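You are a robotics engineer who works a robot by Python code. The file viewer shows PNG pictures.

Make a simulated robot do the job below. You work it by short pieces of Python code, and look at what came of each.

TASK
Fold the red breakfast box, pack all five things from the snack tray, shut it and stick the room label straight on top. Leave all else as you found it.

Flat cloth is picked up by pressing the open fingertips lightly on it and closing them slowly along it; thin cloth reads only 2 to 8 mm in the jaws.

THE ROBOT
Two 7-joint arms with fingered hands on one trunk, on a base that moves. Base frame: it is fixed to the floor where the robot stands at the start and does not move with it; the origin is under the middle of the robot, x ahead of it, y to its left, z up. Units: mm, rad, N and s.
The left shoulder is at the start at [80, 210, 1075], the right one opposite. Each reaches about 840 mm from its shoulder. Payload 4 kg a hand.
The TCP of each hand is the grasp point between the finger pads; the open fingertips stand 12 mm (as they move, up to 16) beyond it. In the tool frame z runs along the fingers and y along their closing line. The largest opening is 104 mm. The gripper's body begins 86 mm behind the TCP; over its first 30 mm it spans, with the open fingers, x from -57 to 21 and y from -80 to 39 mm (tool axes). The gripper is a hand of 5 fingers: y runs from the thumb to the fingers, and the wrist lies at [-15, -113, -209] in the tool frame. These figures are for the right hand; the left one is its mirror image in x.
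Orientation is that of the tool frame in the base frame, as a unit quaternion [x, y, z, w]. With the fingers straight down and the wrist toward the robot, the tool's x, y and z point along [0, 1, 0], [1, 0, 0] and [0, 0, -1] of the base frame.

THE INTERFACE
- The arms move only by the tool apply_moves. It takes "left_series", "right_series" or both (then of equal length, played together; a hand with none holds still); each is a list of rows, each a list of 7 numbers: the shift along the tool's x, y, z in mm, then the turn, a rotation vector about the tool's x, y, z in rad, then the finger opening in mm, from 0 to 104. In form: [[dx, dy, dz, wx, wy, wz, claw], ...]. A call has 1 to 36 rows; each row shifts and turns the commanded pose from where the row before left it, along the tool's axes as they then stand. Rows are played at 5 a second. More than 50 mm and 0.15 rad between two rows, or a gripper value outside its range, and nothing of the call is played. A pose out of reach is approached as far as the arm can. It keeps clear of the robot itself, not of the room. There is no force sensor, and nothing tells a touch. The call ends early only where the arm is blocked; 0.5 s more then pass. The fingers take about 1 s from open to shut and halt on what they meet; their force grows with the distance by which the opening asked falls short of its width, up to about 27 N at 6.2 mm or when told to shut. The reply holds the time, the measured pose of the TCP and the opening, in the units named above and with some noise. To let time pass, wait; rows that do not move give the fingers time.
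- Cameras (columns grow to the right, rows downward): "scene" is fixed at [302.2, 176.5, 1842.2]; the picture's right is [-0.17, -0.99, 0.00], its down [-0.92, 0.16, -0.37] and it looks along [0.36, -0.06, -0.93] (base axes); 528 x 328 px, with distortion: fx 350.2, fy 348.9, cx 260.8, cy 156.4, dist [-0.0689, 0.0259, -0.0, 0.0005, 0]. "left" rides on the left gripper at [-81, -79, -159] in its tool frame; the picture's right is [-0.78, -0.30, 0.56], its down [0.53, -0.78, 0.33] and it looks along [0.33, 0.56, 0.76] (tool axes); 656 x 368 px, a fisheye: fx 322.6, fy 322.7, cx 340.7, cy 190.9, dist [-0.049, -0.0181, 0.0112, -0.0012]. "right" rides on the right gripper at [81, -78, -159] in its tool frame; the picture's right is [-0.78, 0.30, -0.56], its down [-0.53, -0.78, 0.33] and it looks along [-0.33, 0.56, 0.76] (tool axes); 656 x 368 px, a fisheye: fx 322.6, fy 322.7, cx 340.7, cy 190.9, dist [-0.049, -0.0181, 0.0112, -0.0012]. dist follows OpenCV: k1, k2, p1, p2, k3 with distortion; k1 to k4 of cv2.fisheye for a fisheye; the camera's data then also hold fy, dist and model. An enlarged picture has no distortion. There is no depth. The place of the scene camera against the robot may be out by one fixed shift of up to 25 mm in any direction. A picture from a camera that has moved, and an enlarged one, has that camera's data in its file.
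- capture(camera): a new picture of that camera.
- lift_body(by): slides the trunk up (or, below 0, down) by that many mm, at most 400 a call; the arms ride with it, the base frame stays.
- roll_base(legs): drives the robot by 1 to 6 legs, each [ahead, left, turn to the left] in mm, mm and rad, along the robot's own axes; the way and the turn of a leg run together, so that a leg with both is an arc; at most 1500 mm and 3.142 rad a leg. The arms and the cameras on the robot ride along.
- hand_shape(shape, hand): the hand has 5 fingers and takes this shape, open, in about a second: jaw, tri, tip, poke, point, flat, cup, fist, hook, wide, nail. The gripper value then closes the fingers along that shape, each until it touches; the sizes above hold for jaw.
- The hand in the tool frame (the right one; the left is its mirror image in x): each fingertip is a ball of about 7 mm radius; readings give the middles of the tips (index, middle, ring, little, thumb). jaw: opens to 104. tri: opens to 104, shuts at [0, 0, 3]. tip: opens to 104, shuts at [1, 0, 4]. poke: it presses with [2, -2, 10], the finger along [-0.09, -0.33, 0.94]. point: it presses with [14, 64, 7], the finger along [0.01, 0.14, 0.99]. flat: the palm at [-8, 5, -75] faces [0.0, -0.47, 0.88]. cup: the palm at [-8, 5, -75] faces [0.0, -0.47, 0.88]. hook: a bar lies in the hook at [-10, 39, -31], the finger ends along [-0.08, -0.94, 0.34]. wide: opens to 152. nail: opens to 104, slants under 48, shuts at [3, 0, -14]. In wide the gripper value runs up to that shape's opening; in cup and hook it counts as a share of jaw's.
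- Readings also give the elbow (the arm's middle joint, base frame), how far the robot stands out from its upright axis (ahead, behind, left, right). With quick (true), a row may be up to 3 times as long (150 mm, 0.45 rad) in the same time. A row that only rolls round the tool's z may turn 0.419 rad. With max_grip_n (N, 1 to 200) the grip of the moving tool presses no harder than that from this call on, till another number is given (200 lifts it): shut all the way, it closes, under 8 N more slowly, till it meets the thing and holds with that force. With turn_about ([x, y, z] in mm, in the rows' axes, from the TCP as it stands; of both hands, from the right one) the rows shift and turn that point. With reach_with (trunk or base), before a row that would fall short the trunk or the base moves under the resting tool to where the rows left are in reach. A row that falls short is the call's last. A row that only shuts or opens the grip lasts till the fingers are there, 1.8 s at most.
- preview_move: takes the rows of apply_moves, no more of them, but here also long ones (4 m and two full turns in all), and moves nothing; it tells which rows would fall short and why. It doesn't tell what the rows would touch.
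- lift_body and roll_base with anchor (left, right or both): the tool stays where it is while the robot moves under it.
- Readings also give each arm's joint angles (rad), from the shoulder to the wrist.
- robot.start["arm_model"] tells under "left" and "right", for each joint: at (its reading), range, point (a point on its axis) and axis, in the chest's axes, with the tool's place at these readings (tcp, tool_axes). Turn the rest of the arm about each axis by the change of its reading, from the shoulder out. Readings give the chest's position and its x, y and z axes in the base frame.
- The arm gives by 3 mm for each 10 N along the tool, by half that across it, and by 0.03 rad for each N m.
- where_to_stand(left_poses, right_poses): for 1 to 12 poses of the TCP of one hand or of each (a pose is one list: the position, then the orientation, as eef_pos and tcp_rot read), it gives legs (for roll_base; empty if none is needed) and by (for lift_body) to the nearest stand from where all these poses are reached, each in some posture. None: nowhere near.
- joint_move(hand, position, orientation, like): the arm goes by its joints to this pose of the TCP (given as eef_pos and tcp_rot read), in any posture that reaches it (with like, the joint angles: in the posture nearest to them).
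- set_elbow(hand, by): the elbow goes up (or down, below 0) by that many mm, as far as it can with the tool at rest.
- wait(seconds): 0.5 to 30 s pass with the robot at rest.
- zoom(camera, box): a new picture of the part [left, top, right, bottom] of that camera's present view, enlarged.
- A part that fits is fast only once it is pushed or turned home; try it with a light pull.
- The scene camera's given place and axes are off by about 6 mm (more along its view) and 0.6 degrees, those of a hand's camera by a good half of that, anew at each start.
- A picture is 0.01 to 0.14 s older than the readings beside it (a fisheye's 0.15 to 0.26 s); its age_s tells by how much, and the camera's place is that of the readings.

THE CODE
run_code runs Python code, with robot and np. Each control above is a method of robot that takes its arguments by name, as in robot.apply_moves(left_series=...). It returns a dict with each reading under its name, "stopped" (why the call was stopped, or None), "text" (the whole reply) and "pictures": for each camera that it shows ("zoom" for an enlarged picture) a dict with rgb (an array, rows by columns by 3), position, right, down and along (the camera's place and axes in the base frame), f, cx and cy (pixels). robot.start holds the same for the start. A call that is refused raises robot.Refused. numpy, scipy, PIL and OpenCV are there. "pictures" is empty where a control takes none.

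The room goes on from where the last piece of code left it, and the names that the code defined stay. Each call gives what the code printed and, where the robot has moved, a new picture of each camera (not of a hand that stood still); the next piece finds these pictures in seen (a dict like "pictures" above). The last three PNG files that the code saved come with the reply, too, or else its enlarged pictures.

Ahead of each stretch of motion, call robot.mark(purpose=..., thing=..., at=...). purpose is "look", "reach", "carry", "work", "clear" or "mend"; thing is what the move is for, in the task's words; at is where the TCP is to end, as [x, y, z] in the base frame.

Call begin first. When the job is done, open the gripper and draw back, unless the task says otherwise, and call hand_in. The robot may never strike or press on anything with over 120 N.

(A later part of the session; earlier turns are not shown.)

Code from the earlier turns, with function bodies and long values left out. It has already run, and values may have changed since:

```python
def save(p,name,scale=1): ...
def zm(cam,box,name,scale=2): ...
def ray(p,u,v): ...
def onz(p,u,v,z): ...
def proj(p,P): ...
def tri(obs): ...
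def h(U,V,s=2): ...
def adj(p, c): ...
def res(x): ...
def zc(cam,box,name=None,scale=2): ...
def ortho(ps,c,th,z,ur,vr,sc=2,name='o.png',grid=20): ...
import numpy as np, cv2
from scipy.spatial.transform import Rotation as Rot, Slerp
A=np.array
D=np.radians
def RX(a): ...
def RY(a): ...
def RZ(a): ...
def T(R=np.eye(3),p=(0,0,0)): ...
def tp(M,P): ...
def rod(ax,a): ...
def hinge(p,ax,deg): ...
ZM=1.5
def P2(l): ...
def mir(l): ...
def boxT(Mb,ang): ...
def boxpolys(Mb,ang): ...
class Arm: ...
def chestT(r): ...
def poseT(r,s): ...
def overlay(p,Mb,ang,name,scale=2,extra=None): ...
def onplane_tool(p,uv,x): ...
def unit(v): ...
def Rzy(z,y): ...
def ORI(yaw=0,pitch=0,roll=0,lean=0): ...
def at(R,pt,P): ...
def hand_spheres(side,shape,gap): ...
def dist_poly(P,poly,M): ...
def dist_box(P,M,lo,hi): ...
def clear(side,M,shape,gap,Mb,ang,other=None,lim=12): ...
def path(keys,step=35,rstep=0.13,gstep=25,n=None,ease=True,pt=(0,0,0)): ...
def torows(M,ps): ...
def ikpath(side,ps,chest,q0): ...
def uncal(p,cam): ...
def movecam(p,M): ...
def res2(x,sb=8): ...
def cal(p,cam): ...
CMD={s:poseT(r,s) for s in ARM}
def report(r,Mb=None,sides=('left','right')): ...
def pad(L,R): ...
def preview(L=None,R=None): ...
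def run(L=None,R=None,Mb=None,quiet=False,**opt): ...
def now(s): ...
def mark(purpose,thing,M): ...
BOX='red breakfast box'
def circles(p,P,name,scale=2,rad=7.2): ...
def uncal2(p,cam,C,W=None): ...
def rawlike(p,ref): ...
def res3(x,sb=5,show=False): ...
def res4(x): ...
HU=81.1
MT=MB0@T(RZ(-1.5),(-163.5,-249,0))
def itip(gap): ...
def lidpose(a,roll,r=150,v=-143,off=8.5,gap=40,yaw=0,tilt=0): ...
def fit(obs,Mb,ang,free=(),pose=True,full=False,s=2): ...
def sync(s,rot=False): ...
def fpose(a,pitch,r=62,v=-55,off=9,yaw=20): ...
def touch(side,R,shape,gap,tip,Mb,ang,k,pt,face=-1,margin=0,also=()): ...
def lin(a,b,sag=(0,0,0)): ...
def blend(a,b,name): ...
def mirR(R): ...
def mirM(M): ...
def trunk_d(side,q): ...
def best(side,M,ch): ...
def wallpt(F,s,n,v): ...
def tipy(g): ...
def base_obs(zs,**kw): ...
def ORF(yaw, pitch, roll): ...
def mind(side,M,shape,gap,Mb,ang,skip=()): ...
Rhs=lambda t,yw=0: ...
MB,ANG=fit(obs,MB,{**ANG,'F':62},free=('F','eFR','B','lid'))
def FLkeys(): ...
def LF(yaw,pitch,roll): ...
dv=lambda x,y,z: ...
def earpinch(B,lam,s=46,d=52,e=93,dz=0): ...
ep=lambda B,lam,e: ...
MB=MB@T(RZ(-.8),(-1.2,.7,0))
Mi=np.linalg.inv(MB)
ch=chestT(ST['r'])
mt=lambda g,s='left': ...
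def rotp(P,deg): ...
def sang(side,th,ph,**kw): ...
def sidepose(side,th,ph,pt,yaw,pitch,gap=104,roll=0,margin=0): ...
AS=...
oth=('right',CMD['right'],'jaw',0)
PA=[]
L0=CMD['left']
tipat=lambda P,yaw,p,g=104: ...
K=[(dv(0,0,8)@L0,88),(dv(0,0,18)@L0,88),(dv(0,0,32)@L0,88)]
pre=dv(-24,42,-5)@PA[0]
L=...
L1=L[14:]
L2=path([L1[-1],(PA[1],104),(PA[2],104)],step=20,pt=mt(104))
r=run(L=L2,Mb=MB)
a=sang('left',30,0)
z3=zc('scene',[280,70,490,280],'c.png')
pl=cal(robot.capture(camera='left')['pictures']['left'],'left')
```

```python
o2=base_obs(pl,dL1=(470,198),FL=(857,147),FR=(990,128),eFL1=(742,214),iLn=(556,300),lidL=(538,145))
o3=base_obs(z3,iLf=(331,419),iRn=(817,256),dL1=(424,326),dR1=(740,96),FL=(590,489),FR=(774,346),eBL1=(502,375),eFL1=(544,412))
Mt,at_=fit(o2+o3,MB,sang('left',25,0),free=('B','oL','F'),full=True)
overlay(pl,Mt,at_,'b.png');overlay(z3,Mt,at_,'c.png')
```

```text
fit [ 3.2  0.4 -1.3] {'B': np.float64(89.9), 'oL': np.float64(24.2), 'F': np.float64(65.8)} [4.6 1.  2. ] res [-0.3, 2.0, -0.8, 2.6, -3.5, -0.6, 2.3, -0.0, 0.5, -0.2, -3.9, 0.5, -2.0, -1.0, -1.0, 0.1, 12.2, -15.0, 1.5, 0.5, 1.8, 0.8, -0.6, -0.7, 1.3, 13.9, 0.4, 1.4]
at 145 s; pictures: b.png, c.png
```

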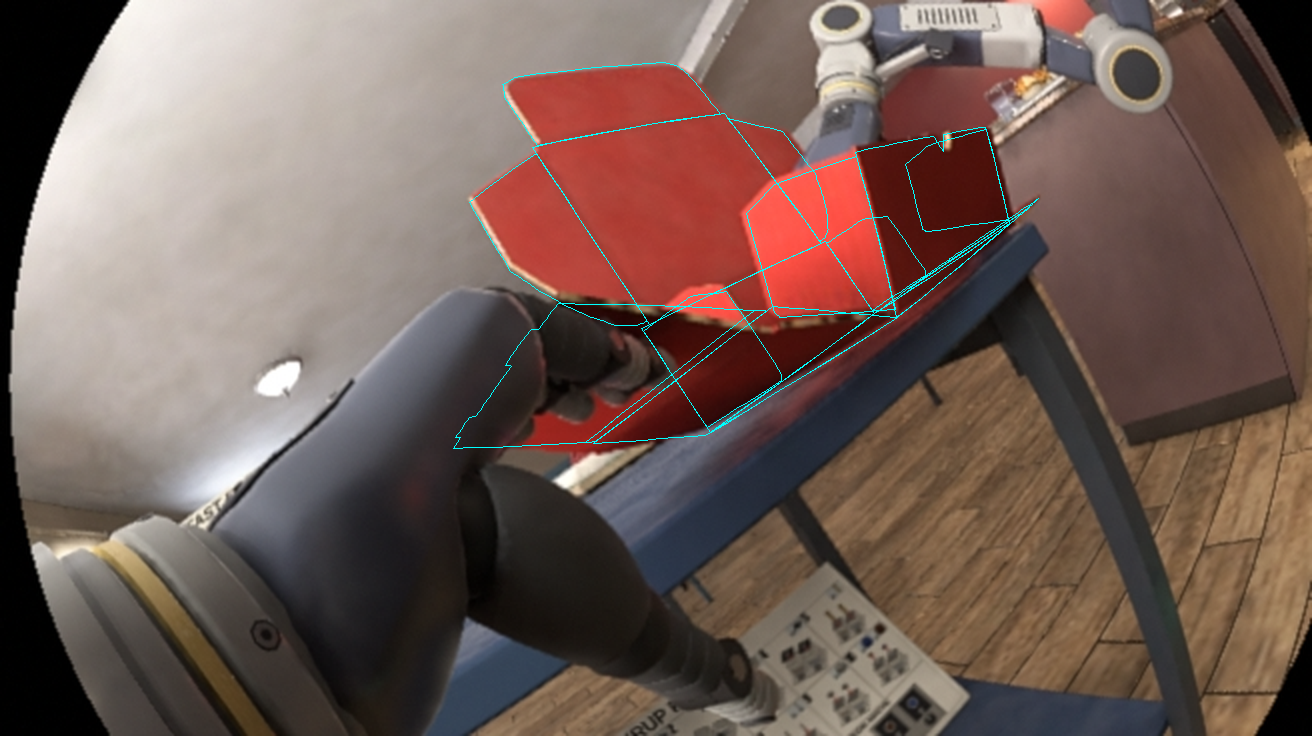

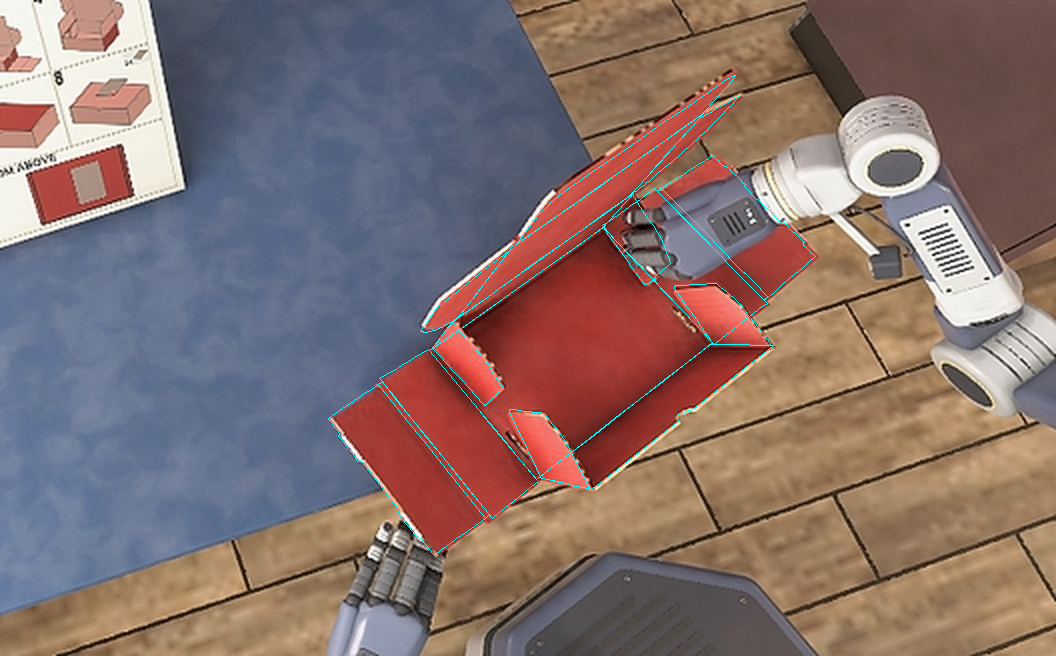

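```python
MB=MB@T(RZ(-1.2),(2.5,.4,0));Mi=np.linalg.inv(MB)
def rigid(M,deg):
    H=tp(MB,(HU,0,ZM));Rr=rod(MB[:3,1],-D(deg));return T(Rr,H-Rr@H)@M
AS=[(30,24,(-30,268),-63,52),(45,32,(-18,267),-68,45),(60,38,(-6,267),-73,38),(75,43,(4,267),-78,32),(87,48,(10,267),-82,28)]
oth=('right',CMD['right'],'jaw',0);PA=[]
for th,ph,pt,yaw,p in AS:
    M=sidepose('left',th,ph,pt,yaw,p);PA.append(M);print(th,touch.part,tp(Mi@M,mt(104)).round(0),best('left',M,ch),clear('left',M,'jaw',104,MB,sang('left',th,ph),other=oth,lim=20))
L=path([now('left')]+[(M,104) for M in PA[:3]],step=18,pt=mt(104))
R=[(rigid(CMD['right'],-d),0) for d in (.8,1.6,2.4)]
preview(L=L,R=R)
r=run(L=L,R=R,Mb=MB)
a=sang('left',60,38)
z3=zc('scene',[280,70,490,280],'c.png');overlay(z3,MB,a,'c.png')
pl=cal(robot.capture(camera='left')['pictures']['left'],'left');overlay(pl,MB,a,'b.png')
```

```text
30 itip [-30. 244.  82.] 0.37 [('iL', 'itip', -0.1)]
45 itip [-18. 212. 114.] 0.46 [('iL', 'itip', -0.1)]
60 itip [ -6. 172. 133.] 0.53 [('iL', 'itip', -0.2)]
75 itip [  4. 130. 139.] 0.57 [('iL', 'itip', -0.1)]
87 itip [ 10.  96. 133.] 0.59 [('iL', 'itip', -0.2)]
8 rows: every row is in reach
left fingertips at the last pose, as now bent (base frame): [[455.0, -150.0, 910.0], [470.0, -141.0, 913.0], [481.0, -130.0, 916.0], [482.0, -108.0, 926.0], [399.0, -78.0, 841.0]]
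right fingertips at the last pose, as now bent (base frame): [[620.0, -381.0, 818.0], [636.0, -375.0, 826.0], [649.0, -372.0, 834.0], [659.0, -365.0, 850.0], [630.0, -390.0, 821.0]]
left tcp [-29.4 215.3  98.6] err [ 1.5 -0.6 -1.3] [ 0.002 -0.004  0.   ] gap 102.7 q [ 0.99  0.63 -0.54  1.52  1.71 -1.74 -1.13]
    tips tool [[-5.7, 58.0, 3.1], [10.3, 58.6, 3.5], [26.7, 59.8, -0.5], [41.7, 54.7, -17.2], [-0.3, -60.3, 2.0]] 
    tips [[-21.0, 168.0, 131.8], [-5.5, 172.0, 131.9], [9.7, 178.2, 135.9], [19.8, 196.3, 146.0], [-43.1, 259.5, 60.0]]
right tcp [  33.7 -114.4   46.1] err [-0.8  0.8  2.4] [ 0.006  0.    -0.002] gap 0.2 q [ 0.47  0.77 -0.65  1.57  1.06 -1.62 -1.21]
    tips tool [[6.7, 3.8, 4.1], [-11.8, 1.3, 1.6], [-27.5, -0.9, -1.0], [-42.5, 1.2, -11.9], [1.2, -8.9, 2.5]] 
    tips [[28.6, -110.7, 40.0], [45.4, -112.7, 48.5], [59.4, -114.5, 56.1], [69.9, -112.2, 71.4], [33.7, -123.3, 43.3]]
t 147.2 stopped None chest [104.9, -503.3, 1075.3]
at 147 s; pictures: scene, left, c.png, b.png
```

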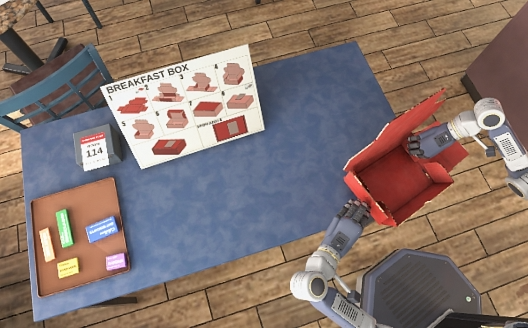

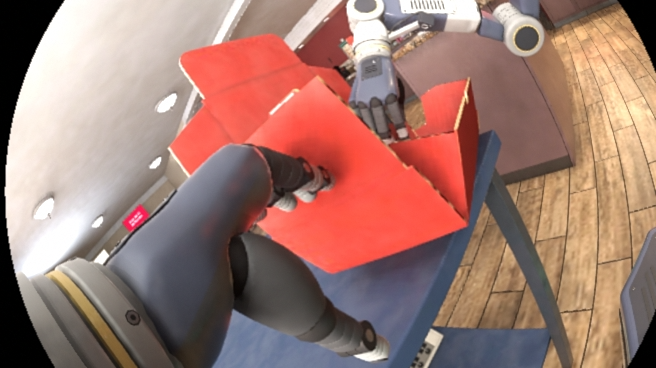

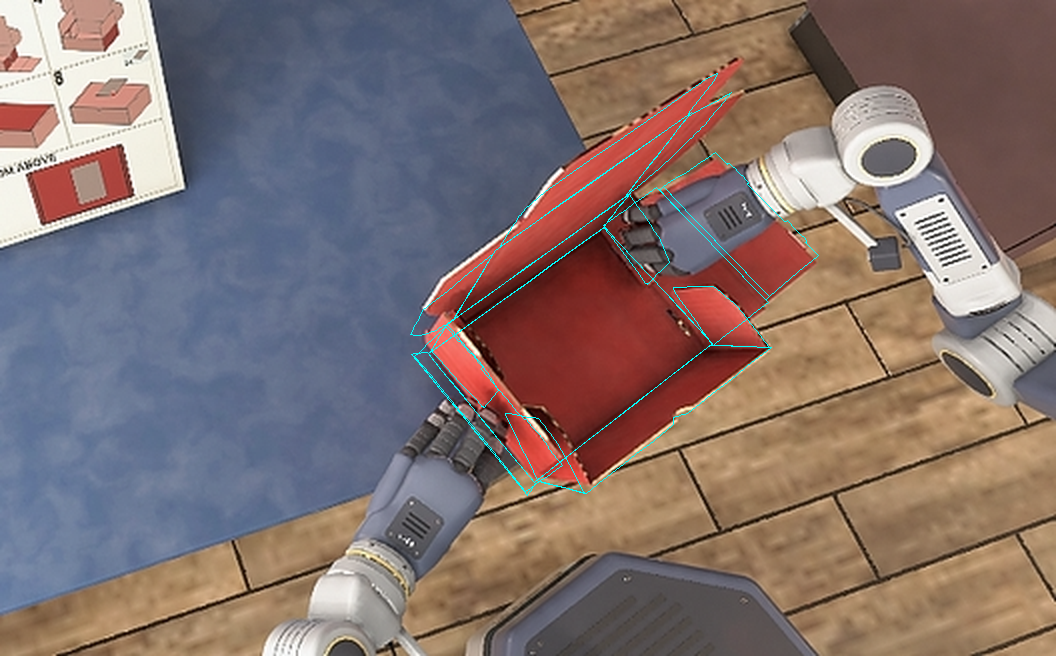

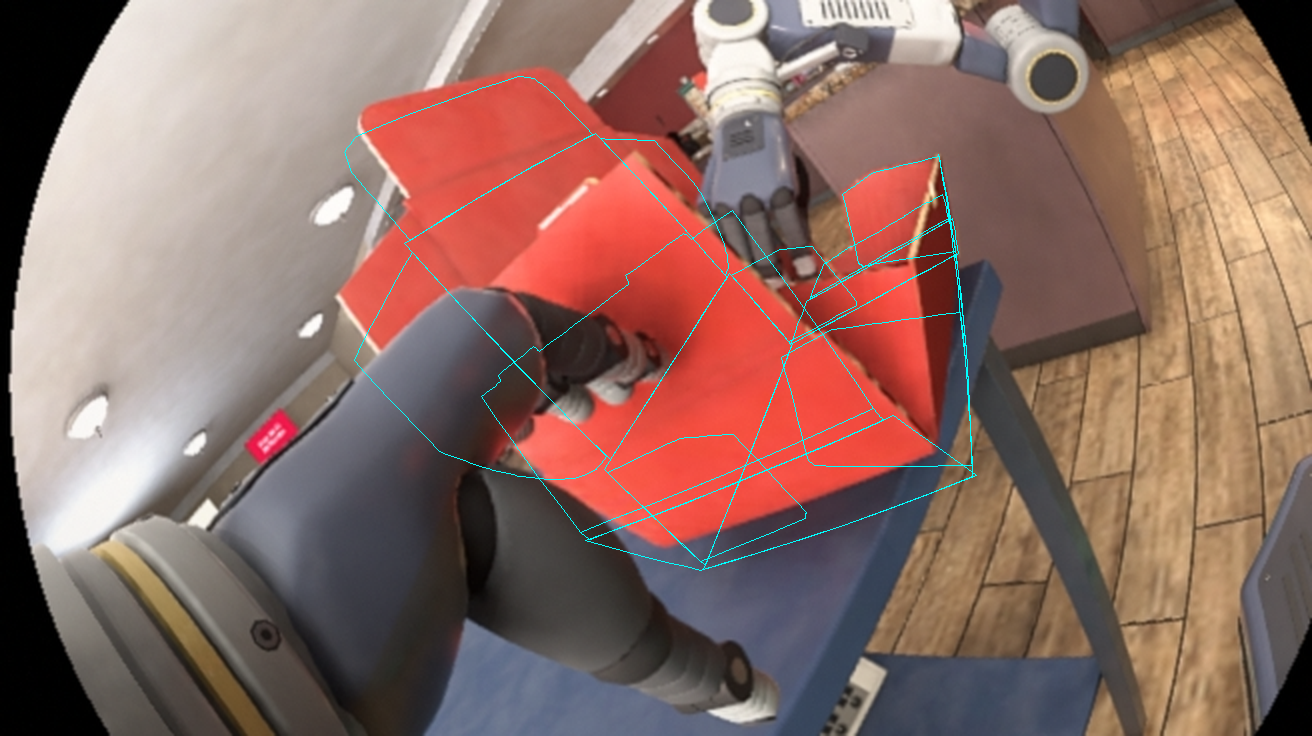

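```python
o2=base_obs(pl,dL1=(337,294),FL=(914,262),FR=(939,155),iLn=(635,152),lidL=(407,199),oLn=(828,322))+[(pl,'base',(-83,126,0),(938,452)),(pl,'base',(83,126,0),(666,547))]
o3=base_obs(z3,iRn=(816,258),dR1=(745,90),FL=(588,484),FR=(771,347),dL1=(423,306),iLf=(446,315))
Mt,at_=fit(o2+o3,MB,{**sang('left',65,10)},free=('B','oL','F','sL'),full=True)
overlay(pl,Mt,at_,'b.png');overlay(z3,Mt,at_,'c.png')
z1=zc('right',[130,0,490,330],'a.png');overlay(z1,Mt,at_,'a.png')
```

```text
fit [ 5.1  4.1 -0.8] {'B': np.float64(89.1), 'oL': np.float64(72.3), 'F': np.float64(65.9), 'sL': np.float64(-3.0)} [15.   0.1  4.2] res [-0.6, 2.4, 1.0, 1.0, -4.8, -3.9, 1.3, 0.1, -3.8, -0.3, 0.4, -0.0, 1.0, 0.5, -0.3, 2.6, -6.1, 1.0, 1.1, 0.6, 3.6, 0.3, 1.2, -3.0, 17.6, -11.8, -2.1, -2.6]
at 147 s; pictures: b.png, c.png, a.png
```

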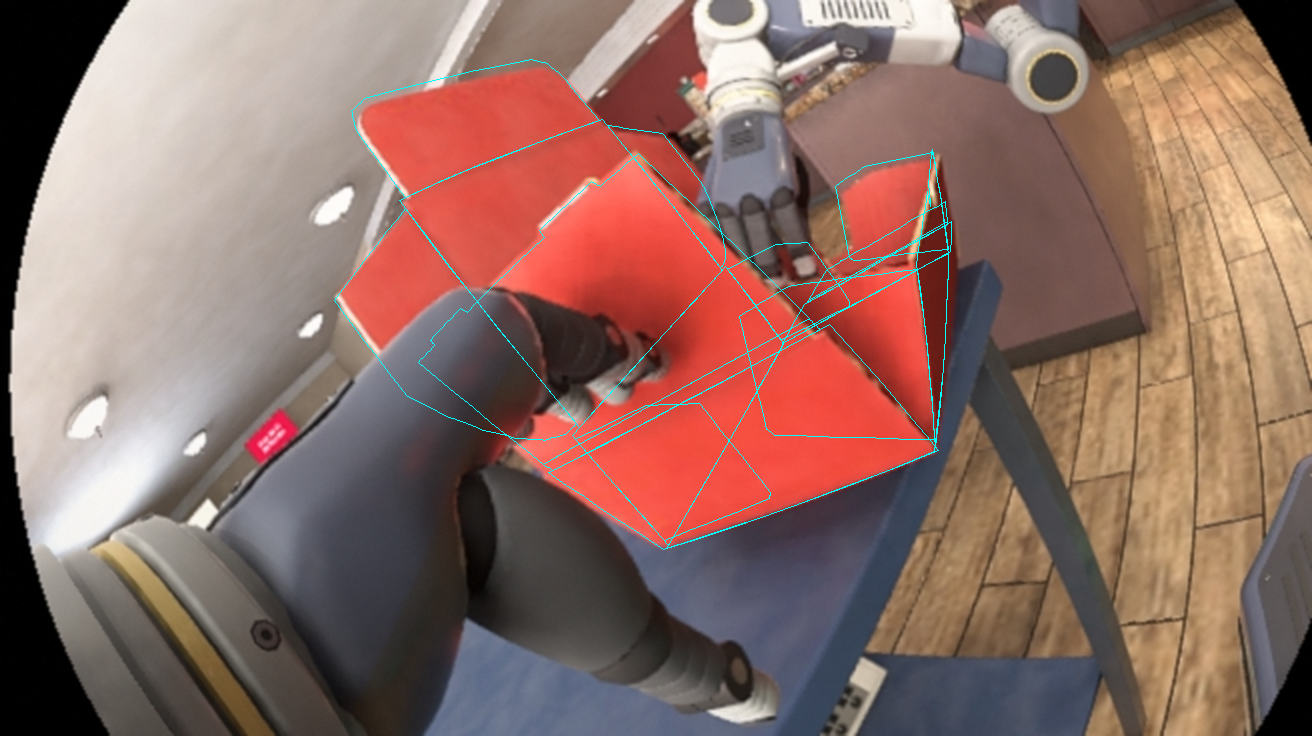

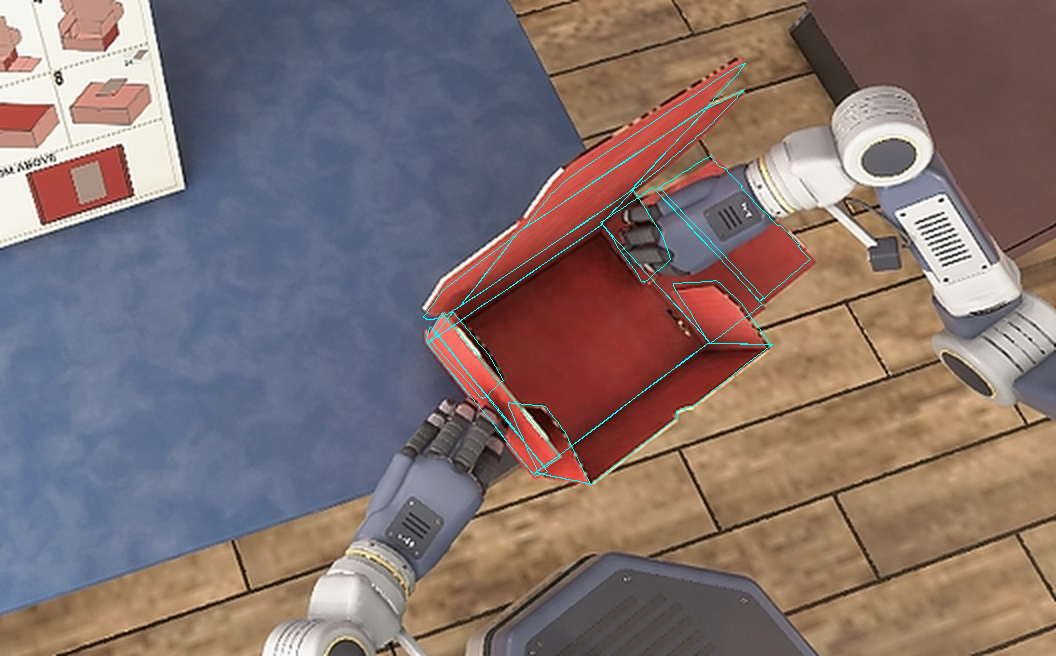

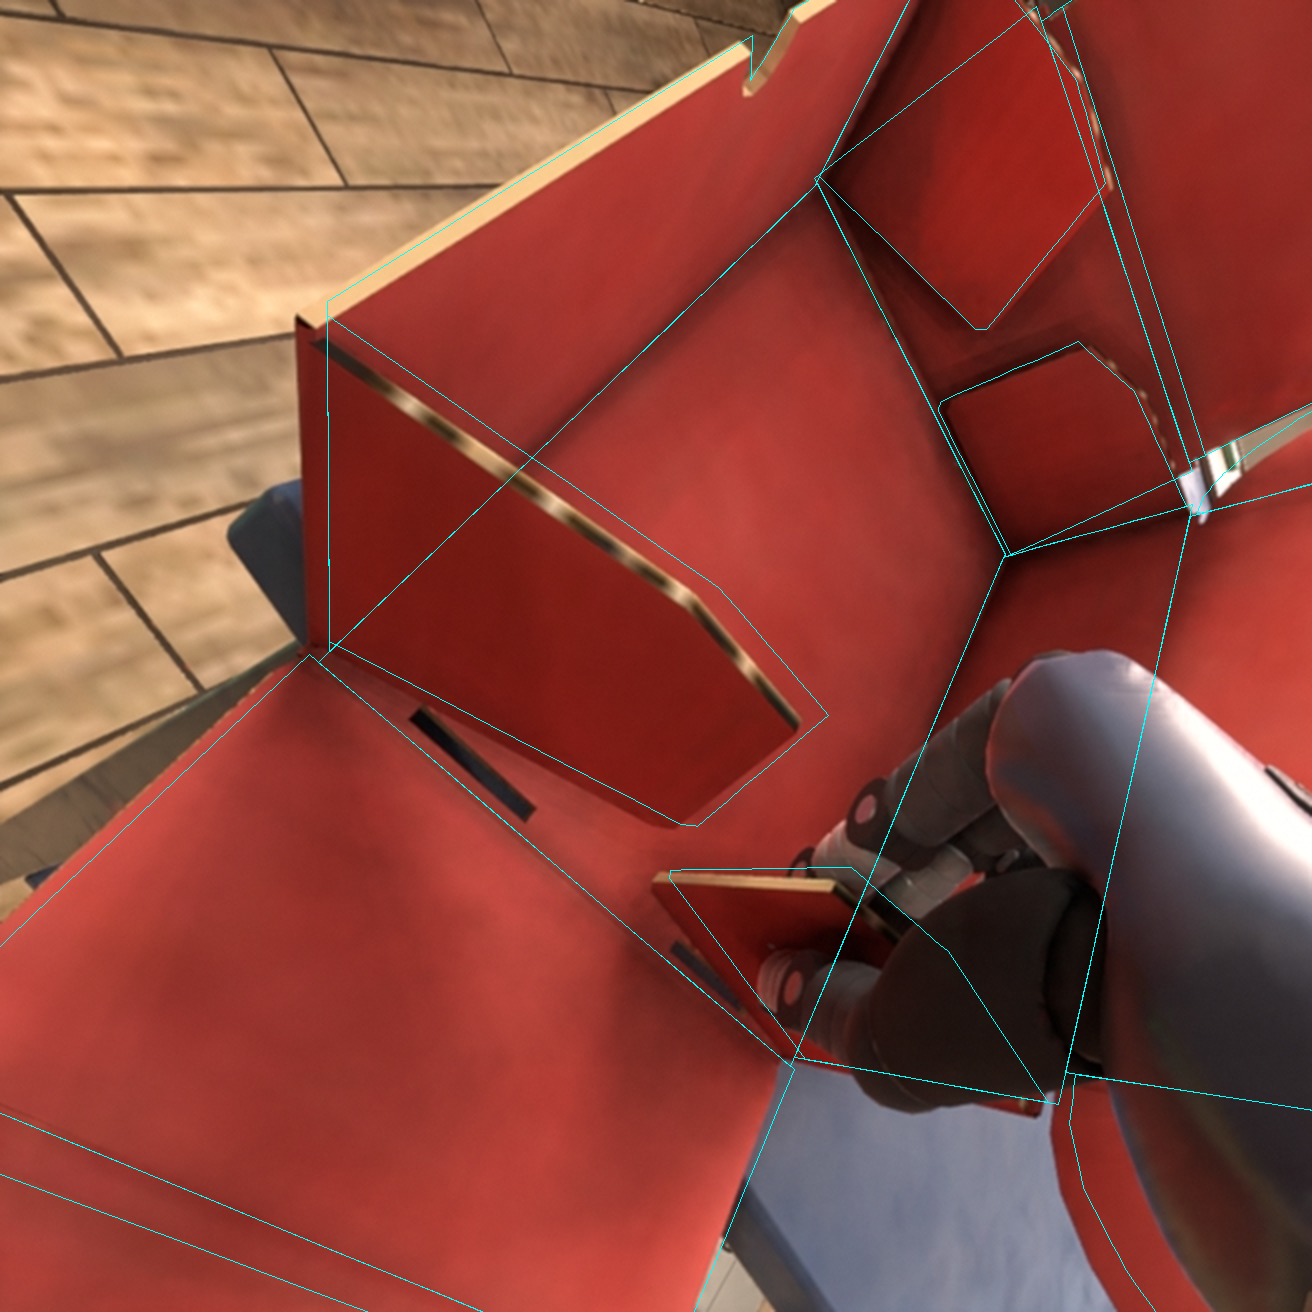

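```python
from scipy.spatial.transform import Slerp
def lerpM(M0,M1,t):
    R=Slerp([0,1],Rot.from_matrix([M0[:3,:3],M1[:3,:3]]))(t).as_matrix();return T(R,M0[:3,3]*(1-t)+M1[:3,3]*t)
Ti=boxT(Mt,at_)['iL'];Pt=tp(poseT(r,'left'),A(r['left_fingertips']));print(tp(np.linalg.inv(Ti),Pt).round(1))
MB=MB@T(RZ(-.8),(4.5,.8,0));Mi=np.linalg.inv(MB);ANG.update(B=88,F=66)
def sidepose(side,th,ph,pt,yaw,pitch,gap=104,roll=0,margin=0,Mb=None):
    Mb=MB if Mb is None else Mb
    s='L' if side=='left' else 'R';sg=1 if side=='left' else -1
    R=ORI(yaw,pitch,roll);R=R if side=='left' else mirR(R)
    R=Mb[:3,:3].T@MB[:3,:3]@R
    return touch(side,R,'jaw',gap,mt(gap,side),Mb,sang(side,th,ph),'i'+s,(pt[0],sg*pt[1]),margin=margin)
BS=[(.1,82,2,(-4,250),-78,33,104),(.2,90,4,(0,250),-82,30,104),(.5,90,22,(4,251),-85,28,96),(.9,90,45,(8,254),-87,26,82),(1,90,62,(10,260),-88,26,68)]
PB=[]
for t,th,ph,pt,yaw,p,g in BS:
    Mb=lerpM(Mt,MB,t);M=sidepose('left',th,ph,pt,yaw,p,g,Mb=Mb);PB.append((M,g));print(th,ph,touch.part,tp(Mi@M,mt(g)).round(0),tp(Mi@M,(0,-7-g/2,3)).round(0),best('left',M,ch),clear('left',M,'jaw',g,Mb,sang('left',th,ph),other=oth,lim=20))
```

```text
[[ -28.6  237.3  -11.6]
 [ -13.1  238.3  -15.7]
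 [   2.   243.4  -21.3]
 [  11.9  257.   -37.1]
 [ -51.8  185.  -115.3]]
82 2 itip [ -3. 147. 147.] [-35. 242.  84.] 0.53 [('iL', 'itip', -0.2)]
90 4 itip [  1. 128. 146.] [-25. 228.  88.] 0.52 [('iL', 'itip', -0.2)]
90 22 itip [  4. 116. 139.] [-15. 212.  88.] 0.52 [('iL', 'itip', -0.0)]
90 45 mtip [  8. 100. 126.] [ -7. 186.  85.] 0.54 [('iL', 'mtip', -0.2)]
90 62 mtip [ 10.  85. 118.] [ -4. 159.  83.] 0.56 [('iL', 'mtip', -0.2)]
at 147 s; pictures: none, as the robot has not moved
```

```python
BS=[(.2,81,2,(-10,238.5),-77,33,104),(.55,90,3,(-7,238.5),-81,29,98),(.9,90,18,(-4,238.5),-84,27,90),(1,90,36,(-2,239),-86,26,82)]
PB=[]
for t,th,ph,pt,yaw,p,g in BS:
    Mb=lerpM(Mt,MB,t);M=sidepose('left',th,ph,pt,yaw,p,g,Mb=Mb);PB.append((M,g));print(th,ph,touch.part,tp(Mi@M,mt(g)).round(0),tp(Mi@M,(0,-7-g/2,3)).round(0),best('left',M,ch),clear('left',M,'jaw',g,Mb,sang('left',th,ph),other=oth,lim=20))
def tippath(keys,side='left',step=8,rstep=.07,gstep=8):
    """interpolate with the middle fingertip on straight lines"""
    out=[]
    for (M0,g0),(M1,g1) in zip(keys[:-1],keys[1:]):
        p0,p1=tp(M0,mt(g0,side)),tp(M1,mt(g1,side));an=Rot.from_matrix(M0[:3,:3].T@M1[:3,:3]).magnitude()
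        n=int(np.ceil(max(np.linalg.norm(p1-p0)/step,an/rstep,1)));n=max(1,min(n,int(abs(g1-g0)/3.2))) if 3.2<=abs(g1-g0)<3.2*n and False else n
        for t in np.arange(1,n+1)/n:
            g=g0+(g1-g0)*t;out.append((at(lerpM(M0,M1,t)[:3,:3],mt(g,side),p0+(p1-p0)*t),g))
    return out
L=tippath([now('left')]+PB,step=10)
print([round(g,1) for M,g in L])
r=run(L=L,Mb=MB);report(r,MB,['right'])
a=sang('left',90,36)
z3=zc('scene',[300,80,480,260],'c.png');overlay(z3,MB,a,'c.png')
pl=cal(robot.capture(camera='left')['pictures']['left'],'left');overlay(pl,MB,a,'b.png')
z1=zc('right',[250,0,470,200],'a.png');overlay(z1,MB,a,'a.png')
```

```text
81 2 itip [ -9. 149. 133.] [-43. 244.  69.] 0.54 [('sL', 'itip', 17.9), ('iL', 'itip', -0.2)]
90 3 itip [ -7. 132. 126.] [-33. 228.  73.] 0.55 [('sL', 'mtip', 18.2), ('iL', 'itip', -0.1)]
90 18 itip [ -4. 125. 118.] [-25. 217.  72.] 0.54 [('sL', 'mtip', 17.8), ('iL', 'itip', -0.2)]
90 36 itip [ -2. 116. 115.] [-19. 202.  74.] 0.54 [('sL', 'mtip', 18.1), ('iL', 'itip', -0.0)]
[np.float64(104.0), np.float64(104.0), np.float64(104.0), np.float64(101.0), np.float64(98.0), np.float64(94.0), np.float64(90.0), np.float64(86.0), np.float64(82.0)]
left tcp [-16.7 161.3  97.9] err [-0.5  1.5  0.5] [-0.003  0.001 -0.002] gap 64.6 q [ 0.79  0.83 -0.66  1.4   1.67 -1.76 -1.12]
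    tips tool [[-6.2, 37.7, 4.0], [10.9, 39.0, 4.3], [26.6, 42.6, 0.0], [43.6, 45.1, -14.0], [0.5, -38.9, 3.0]] 
    tips [[-20.4, 125.4, 111.0], [-3.2, 125.2, 111.2], [12.5, 125.0, 116.7], [29.2, 130.1, 130.3], [-18.5, 194.8, 78.0]]
t 149.5 stopped None chest [104.9, -503.0, 1075.6]
right tcp [  30.6 -113.5   46.3] err [-1.1  2.1  2.6] [ 0.005 -0.002 -0.002] gap 0.2 q [ 0.46  0.77 -0.65  1.57  1.06 -1.62 -1.21]
    tips tool [[6.0, 2.8, 4.3], [-11.8, 1.7, 2.1], [-27.4, -0.3, -1.2], [-42.5, 1.2, -11.9], [-0.3, -9.6, 3.3]] 
    tips [[26.2, -110.8, 40.3], [42.3, -111.2, 48.2], [56.0, -112.6, 56.5], [66.6, -110.7, 71.6], [32.4, -123.0, 43.2]]
t 149.5 stopped None chest [104.9, -503.0, 1075.6]
at 150 s; pictures: scene, left, c.png, b.png, a.png
```

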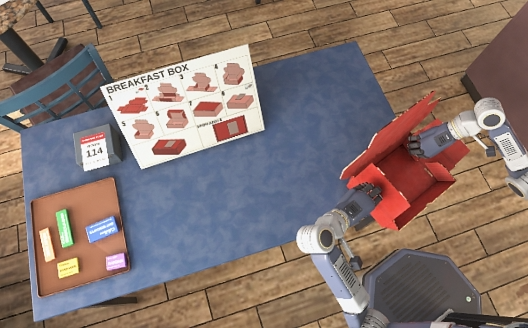

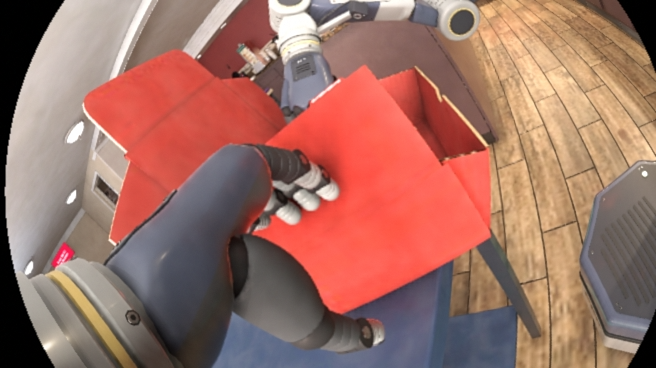

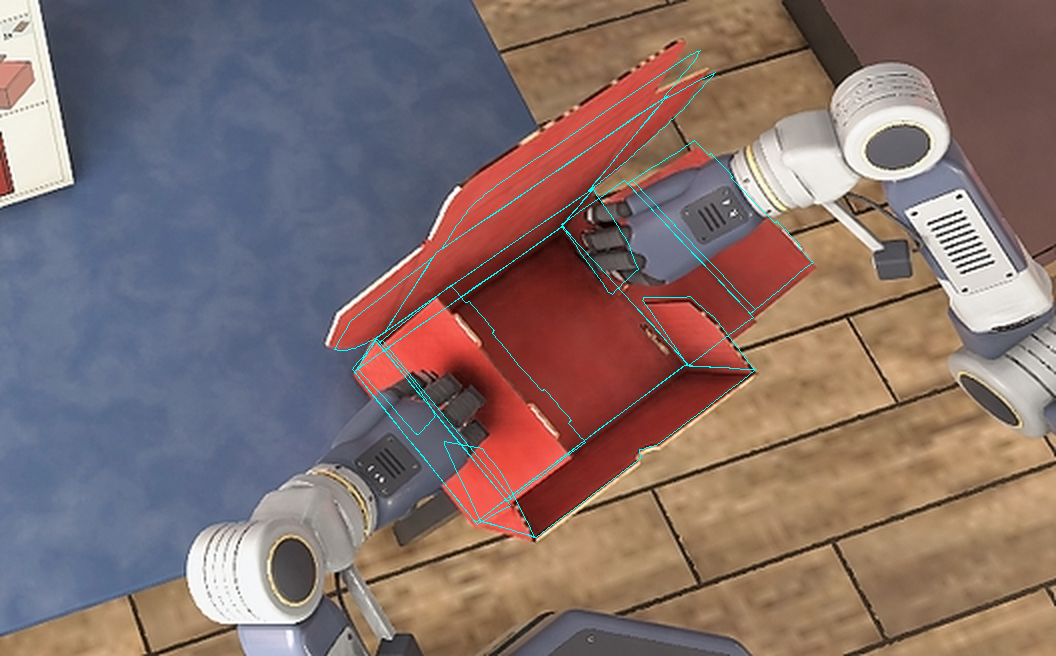

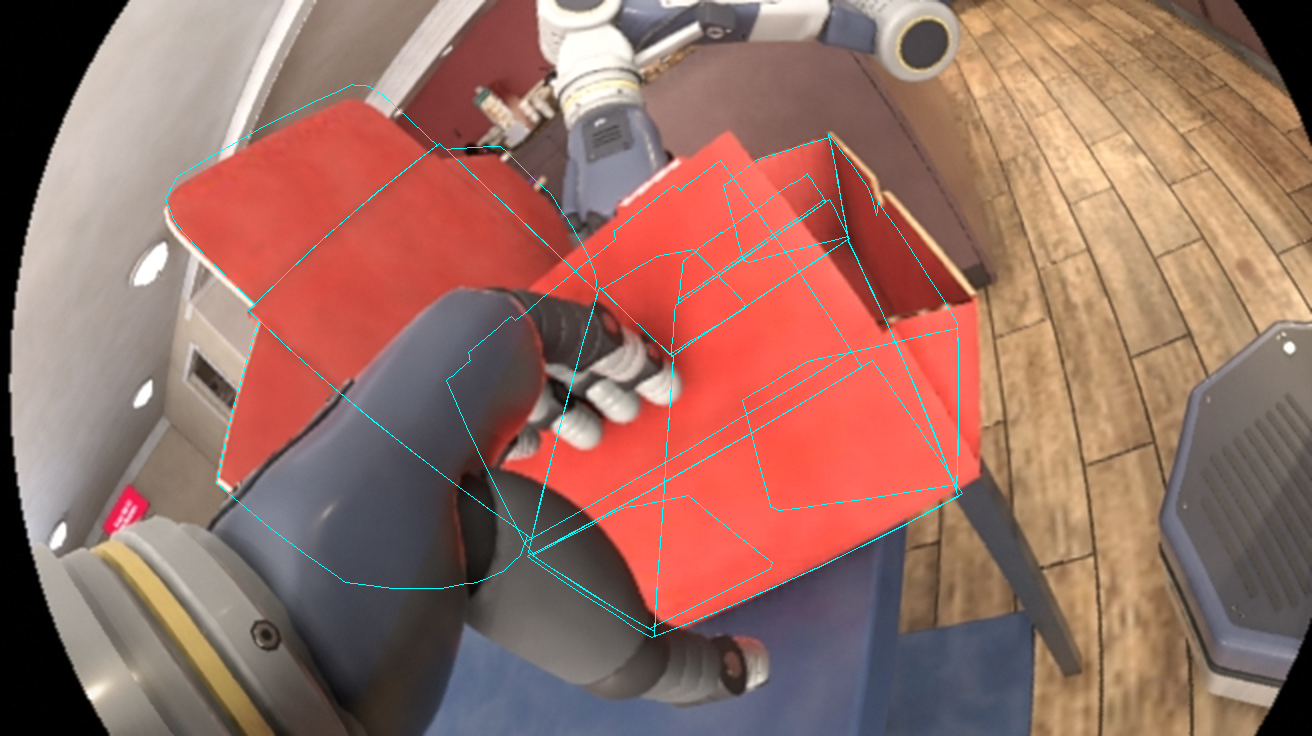

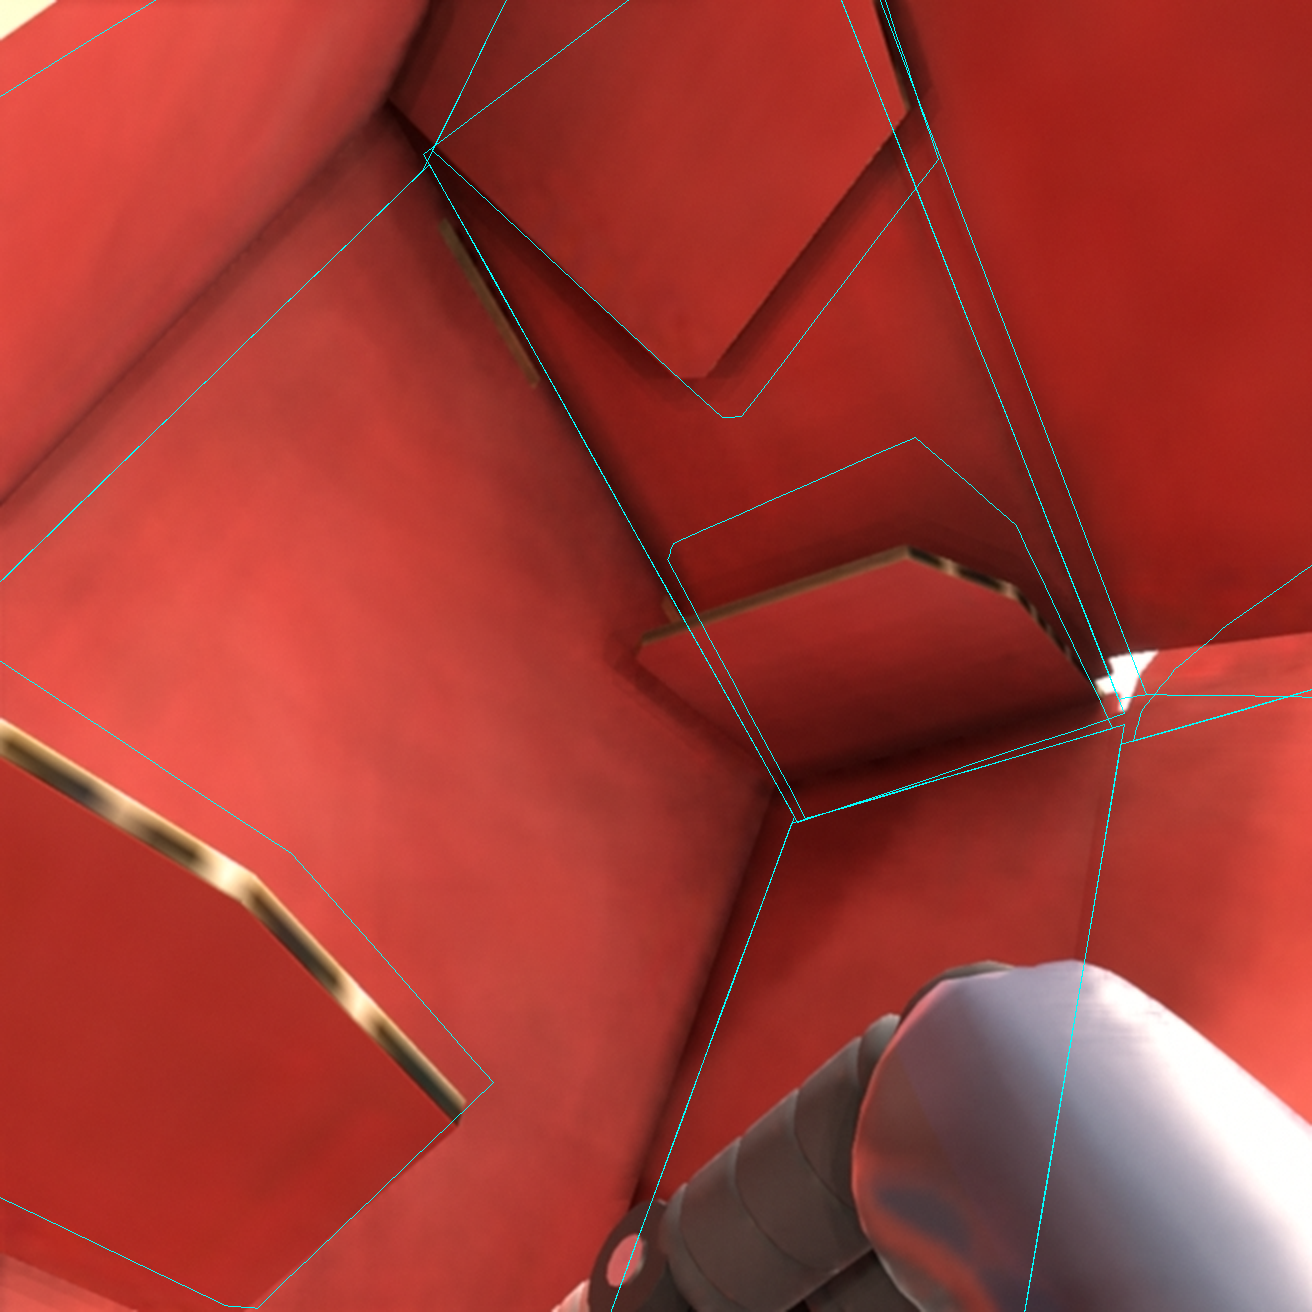

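```python
o2=base_obs(pl,dL1=(217,482),FL=(974,297),FR=(830,133),iLn=(727,130),lidL=(252,304),oLn=(887,331))+[(pl,'base',(83,126,0),(657,627))]
o3=base_obs(z3,iRn=(815,267),FL=(535,541),FR=(754,371),dL1=(326,345),iLf=(437,297),iLn=(569,455),dR1=(708,70))
o1=base_obs(z1,eBL1=(907,549),eBL0=(645,641),eFL1=(908,103),eFL0=(695,377),eFR1=(462,1108),eFR2=(245,882))+[(z1,'base',(-79.6,121,3),(386,103)),(z1,'base',(79.6,121,3),(778,783))]
Mt,at_=fit(o1+o2+o3,MB,{**sang('left',90,24)},free=('B','oL','F','sL','eBL','eFL','eFR','lid'),full=True)
overlay(pl,Mt,at_,'b.png');overlay(z3,Mt,at_,'c.png');overlay(z1,Mt,at_,'a.png')
```

```text
fit [-8.1  2.7  1.3] {'B': np.float64(85.5), 'oL': np.float64(93.1), 'F': np.float64(66.9), 'sL': np.float64(0.7), 'eBL': np.float64(122.6), 'eFL': np.float64(101.7), 'eFR': np.float64(91.7), 'lid': np.float64(2.8)} [0.1 1.1 0.5] res [0.4, 0.3, -0.6, -0.3, 1.2, 4.2, 0.6, 1.9, -0.5, 0.6, 0.8, -1.2, 5.9, 1.4, -0.5, -1.9, 0.1, 0.1, -0.4, 1.5, 0.2, -1.5, -5.2, 0.6, -0.7, 2.0, 0.1, 0.1, 6.6, 7.0, -1.6, -3.6, 9.3, 3.3, 5.5, 0.2, 19.4, -9.9, 0.8, 5.0, 8.3, 4.5, 0.4, 4.3]
at 150 s; pictures: b.png, c.png, a.png
```

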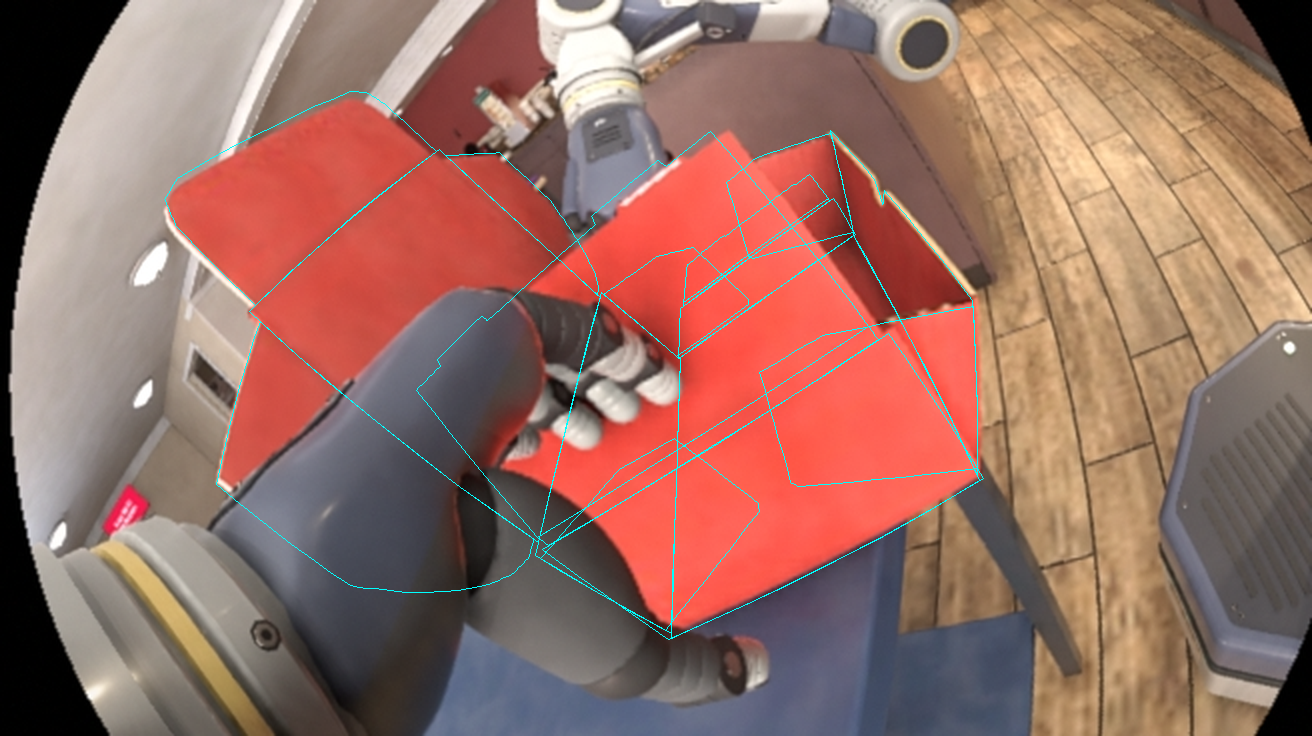

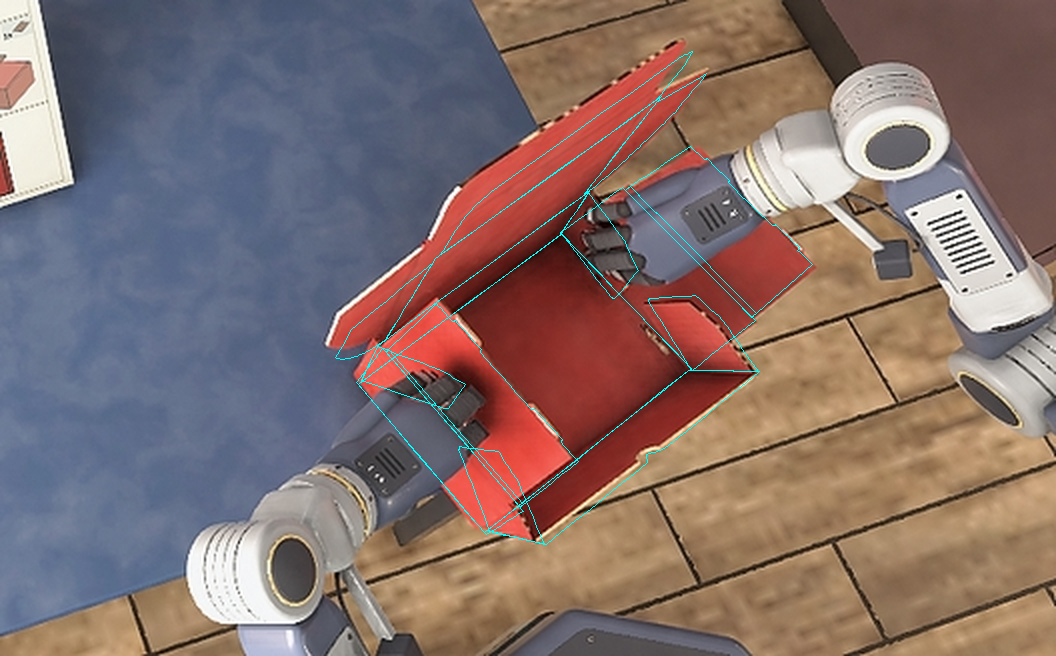

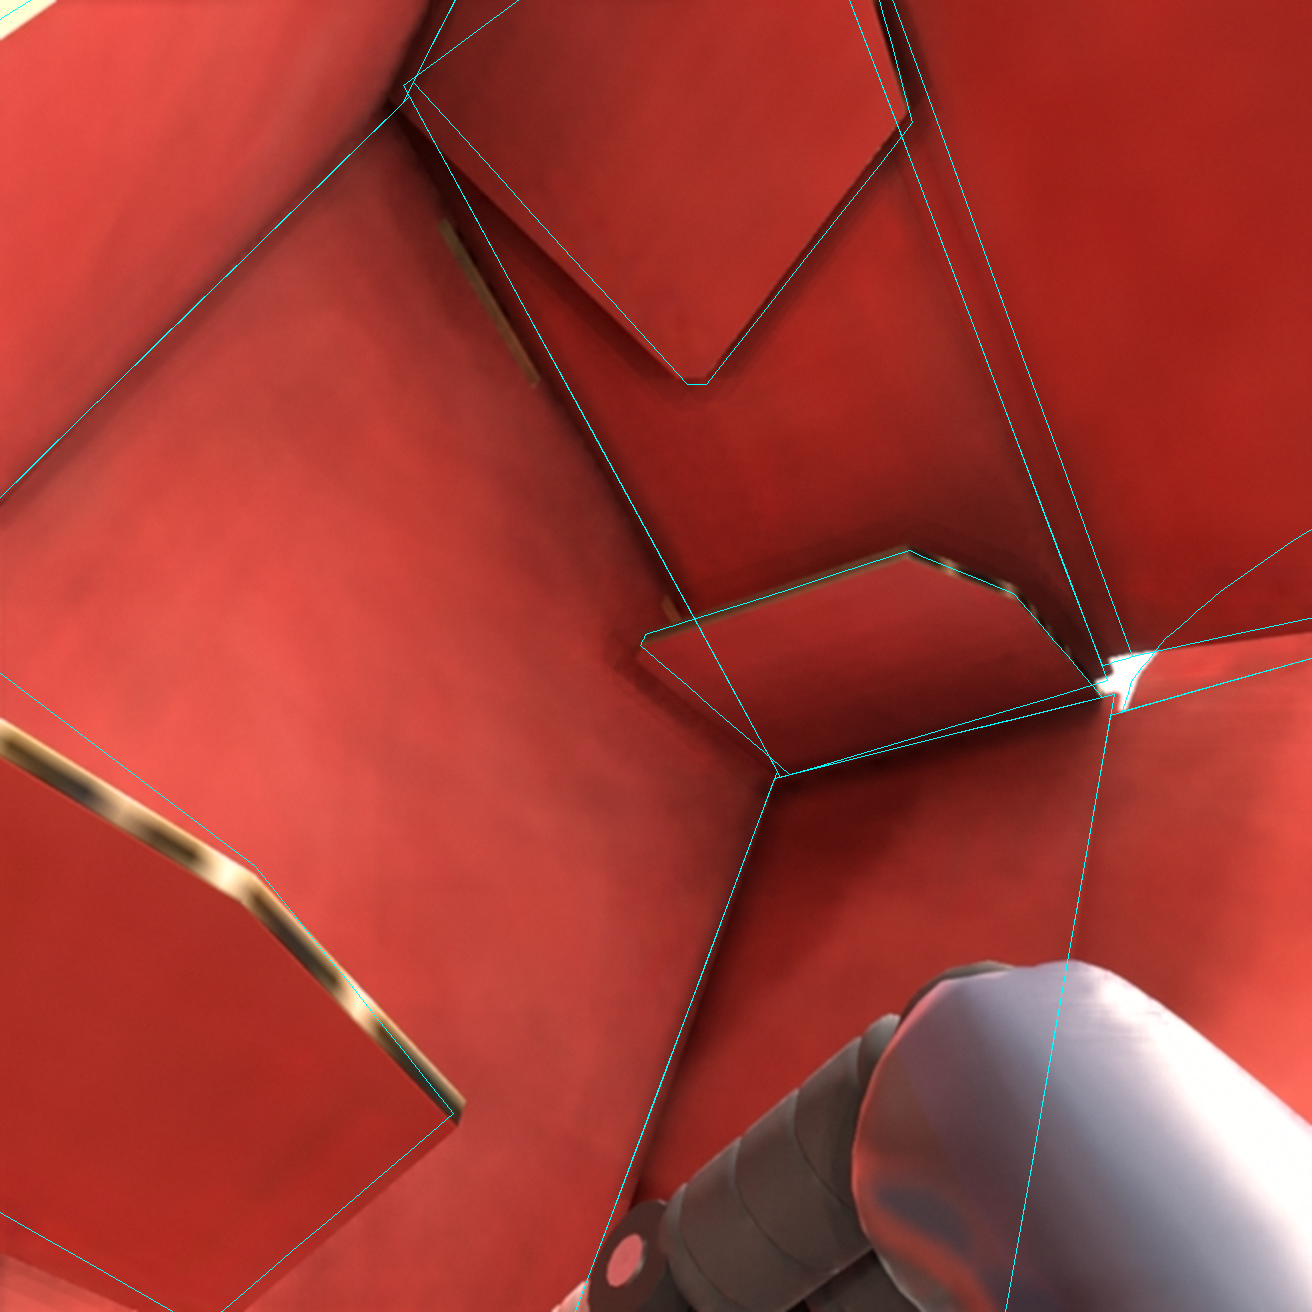

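```python
tips=np.vstack([tp(poseT(r,s),A(r[s+'_fingertips'])) for s in('left','right')])
tab=np.vstack([tp(MT,np.c_[np.linspace(0,620,32),np.zeros(32),np.zeros(32)]),tp(MT,np.c_[np.zeros(40),np.linspace(0,800,40),np.zeros(40)])])
print(MT.round(3),z3['position'],z3['along'],z3['right'],z3['f'],z3['cx'],z3['cy'])
overlay(z3,MB,sang('left',90,18),'c.png',extra=np.vstack([tips,tab,[[799,68,780]]]))
overlay(pl,MB,sang('left',90,18),'b.png',extra=np.vstack([tips,tab]))
pr=cal(robot.capture(camera='right')['pictures']['right'],'right');overlay(pr,MB,sang('left',90,18),'a.png',extra=np.vstack([tips,tab]))
print(r['text'])
```

```text
[[ 9.91000e-01 -1.32000e-01  0.00000e+00  4.89409e+02]
 [ 1.32000e-01  9.91000e-01  0.00000e+00 -4.22676e+02]
 [ 0.00000e+00  0.00000e+00  1.00000e+00  7.80000e+02]
 [ 0.00000e+00  0.00000e+00  0.00000e+00  1.00000e+00]] [ 299.38925584  182.64936694 1833.80599097] [ 0.36039372 -0.07460032 -0.92978753] [-0.18016329 -0.98361274  0.00909375] 619.4 29.8 139.1
time_s: 149.5
left_eef_pos: [470.1, -150.5, 877.9]
left_tcp_rot: [0.945, 0.235, 0.054, 0.22]
left_finger_gap: 64.6
left_shape: jaw
left_fingertips: [[-6.2, 37.7, 4.0], [10.9, 39.0, 4.3], [26.6, 42.6, 0.0], [43.6, 45.1, -14.0], [0.5, -38.9, 3.0]]
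left_joint angles: [0.787, 0.833, -0.658, 1.401, 1.674, -1.756, -1.124]
left_elbow: [154.9, -78.5, 864.1]
right_eef_pos: [625.0, -382.3, 826.3]
right_tcp_rot: [-0.227, 0.959, 0.042, 0.163]
right_finger_gap: 0.2
right_shape: jaw
right_fingertips: [[6.0, 2.8, 4.3], [-11.8, 1.7, 2.1], [-27.4, -0.3, -1.2], [-42.5, 1.2, -11.9], [-0.3, -9.6, 3.3]]
right_joint angles: [0.464, 0.771, -0.651, 1.566, 1.058, -1.62, -1.211]
right_elbow: [457.0, -687.1, 848.8]
left joints allow a turn about the tool's z of: [1.92, -3.84]
trunk travel left (down, up): [-450.0, 390.0]
robot x, y, heading: [104.9, -507.8, 0.423]
stands out: [573.0, 270.0, 431.0, 375.0]
chest position: [104.9, -503.0, 1075.6]
chest axes: [[0.9136, 0.4066, -0.0024], [-0.4066, 0.9136, -0.0007], [0.0019, 0.0016, 1.0]]
at 150 s; pictures: c.png, b.png, a.png
```

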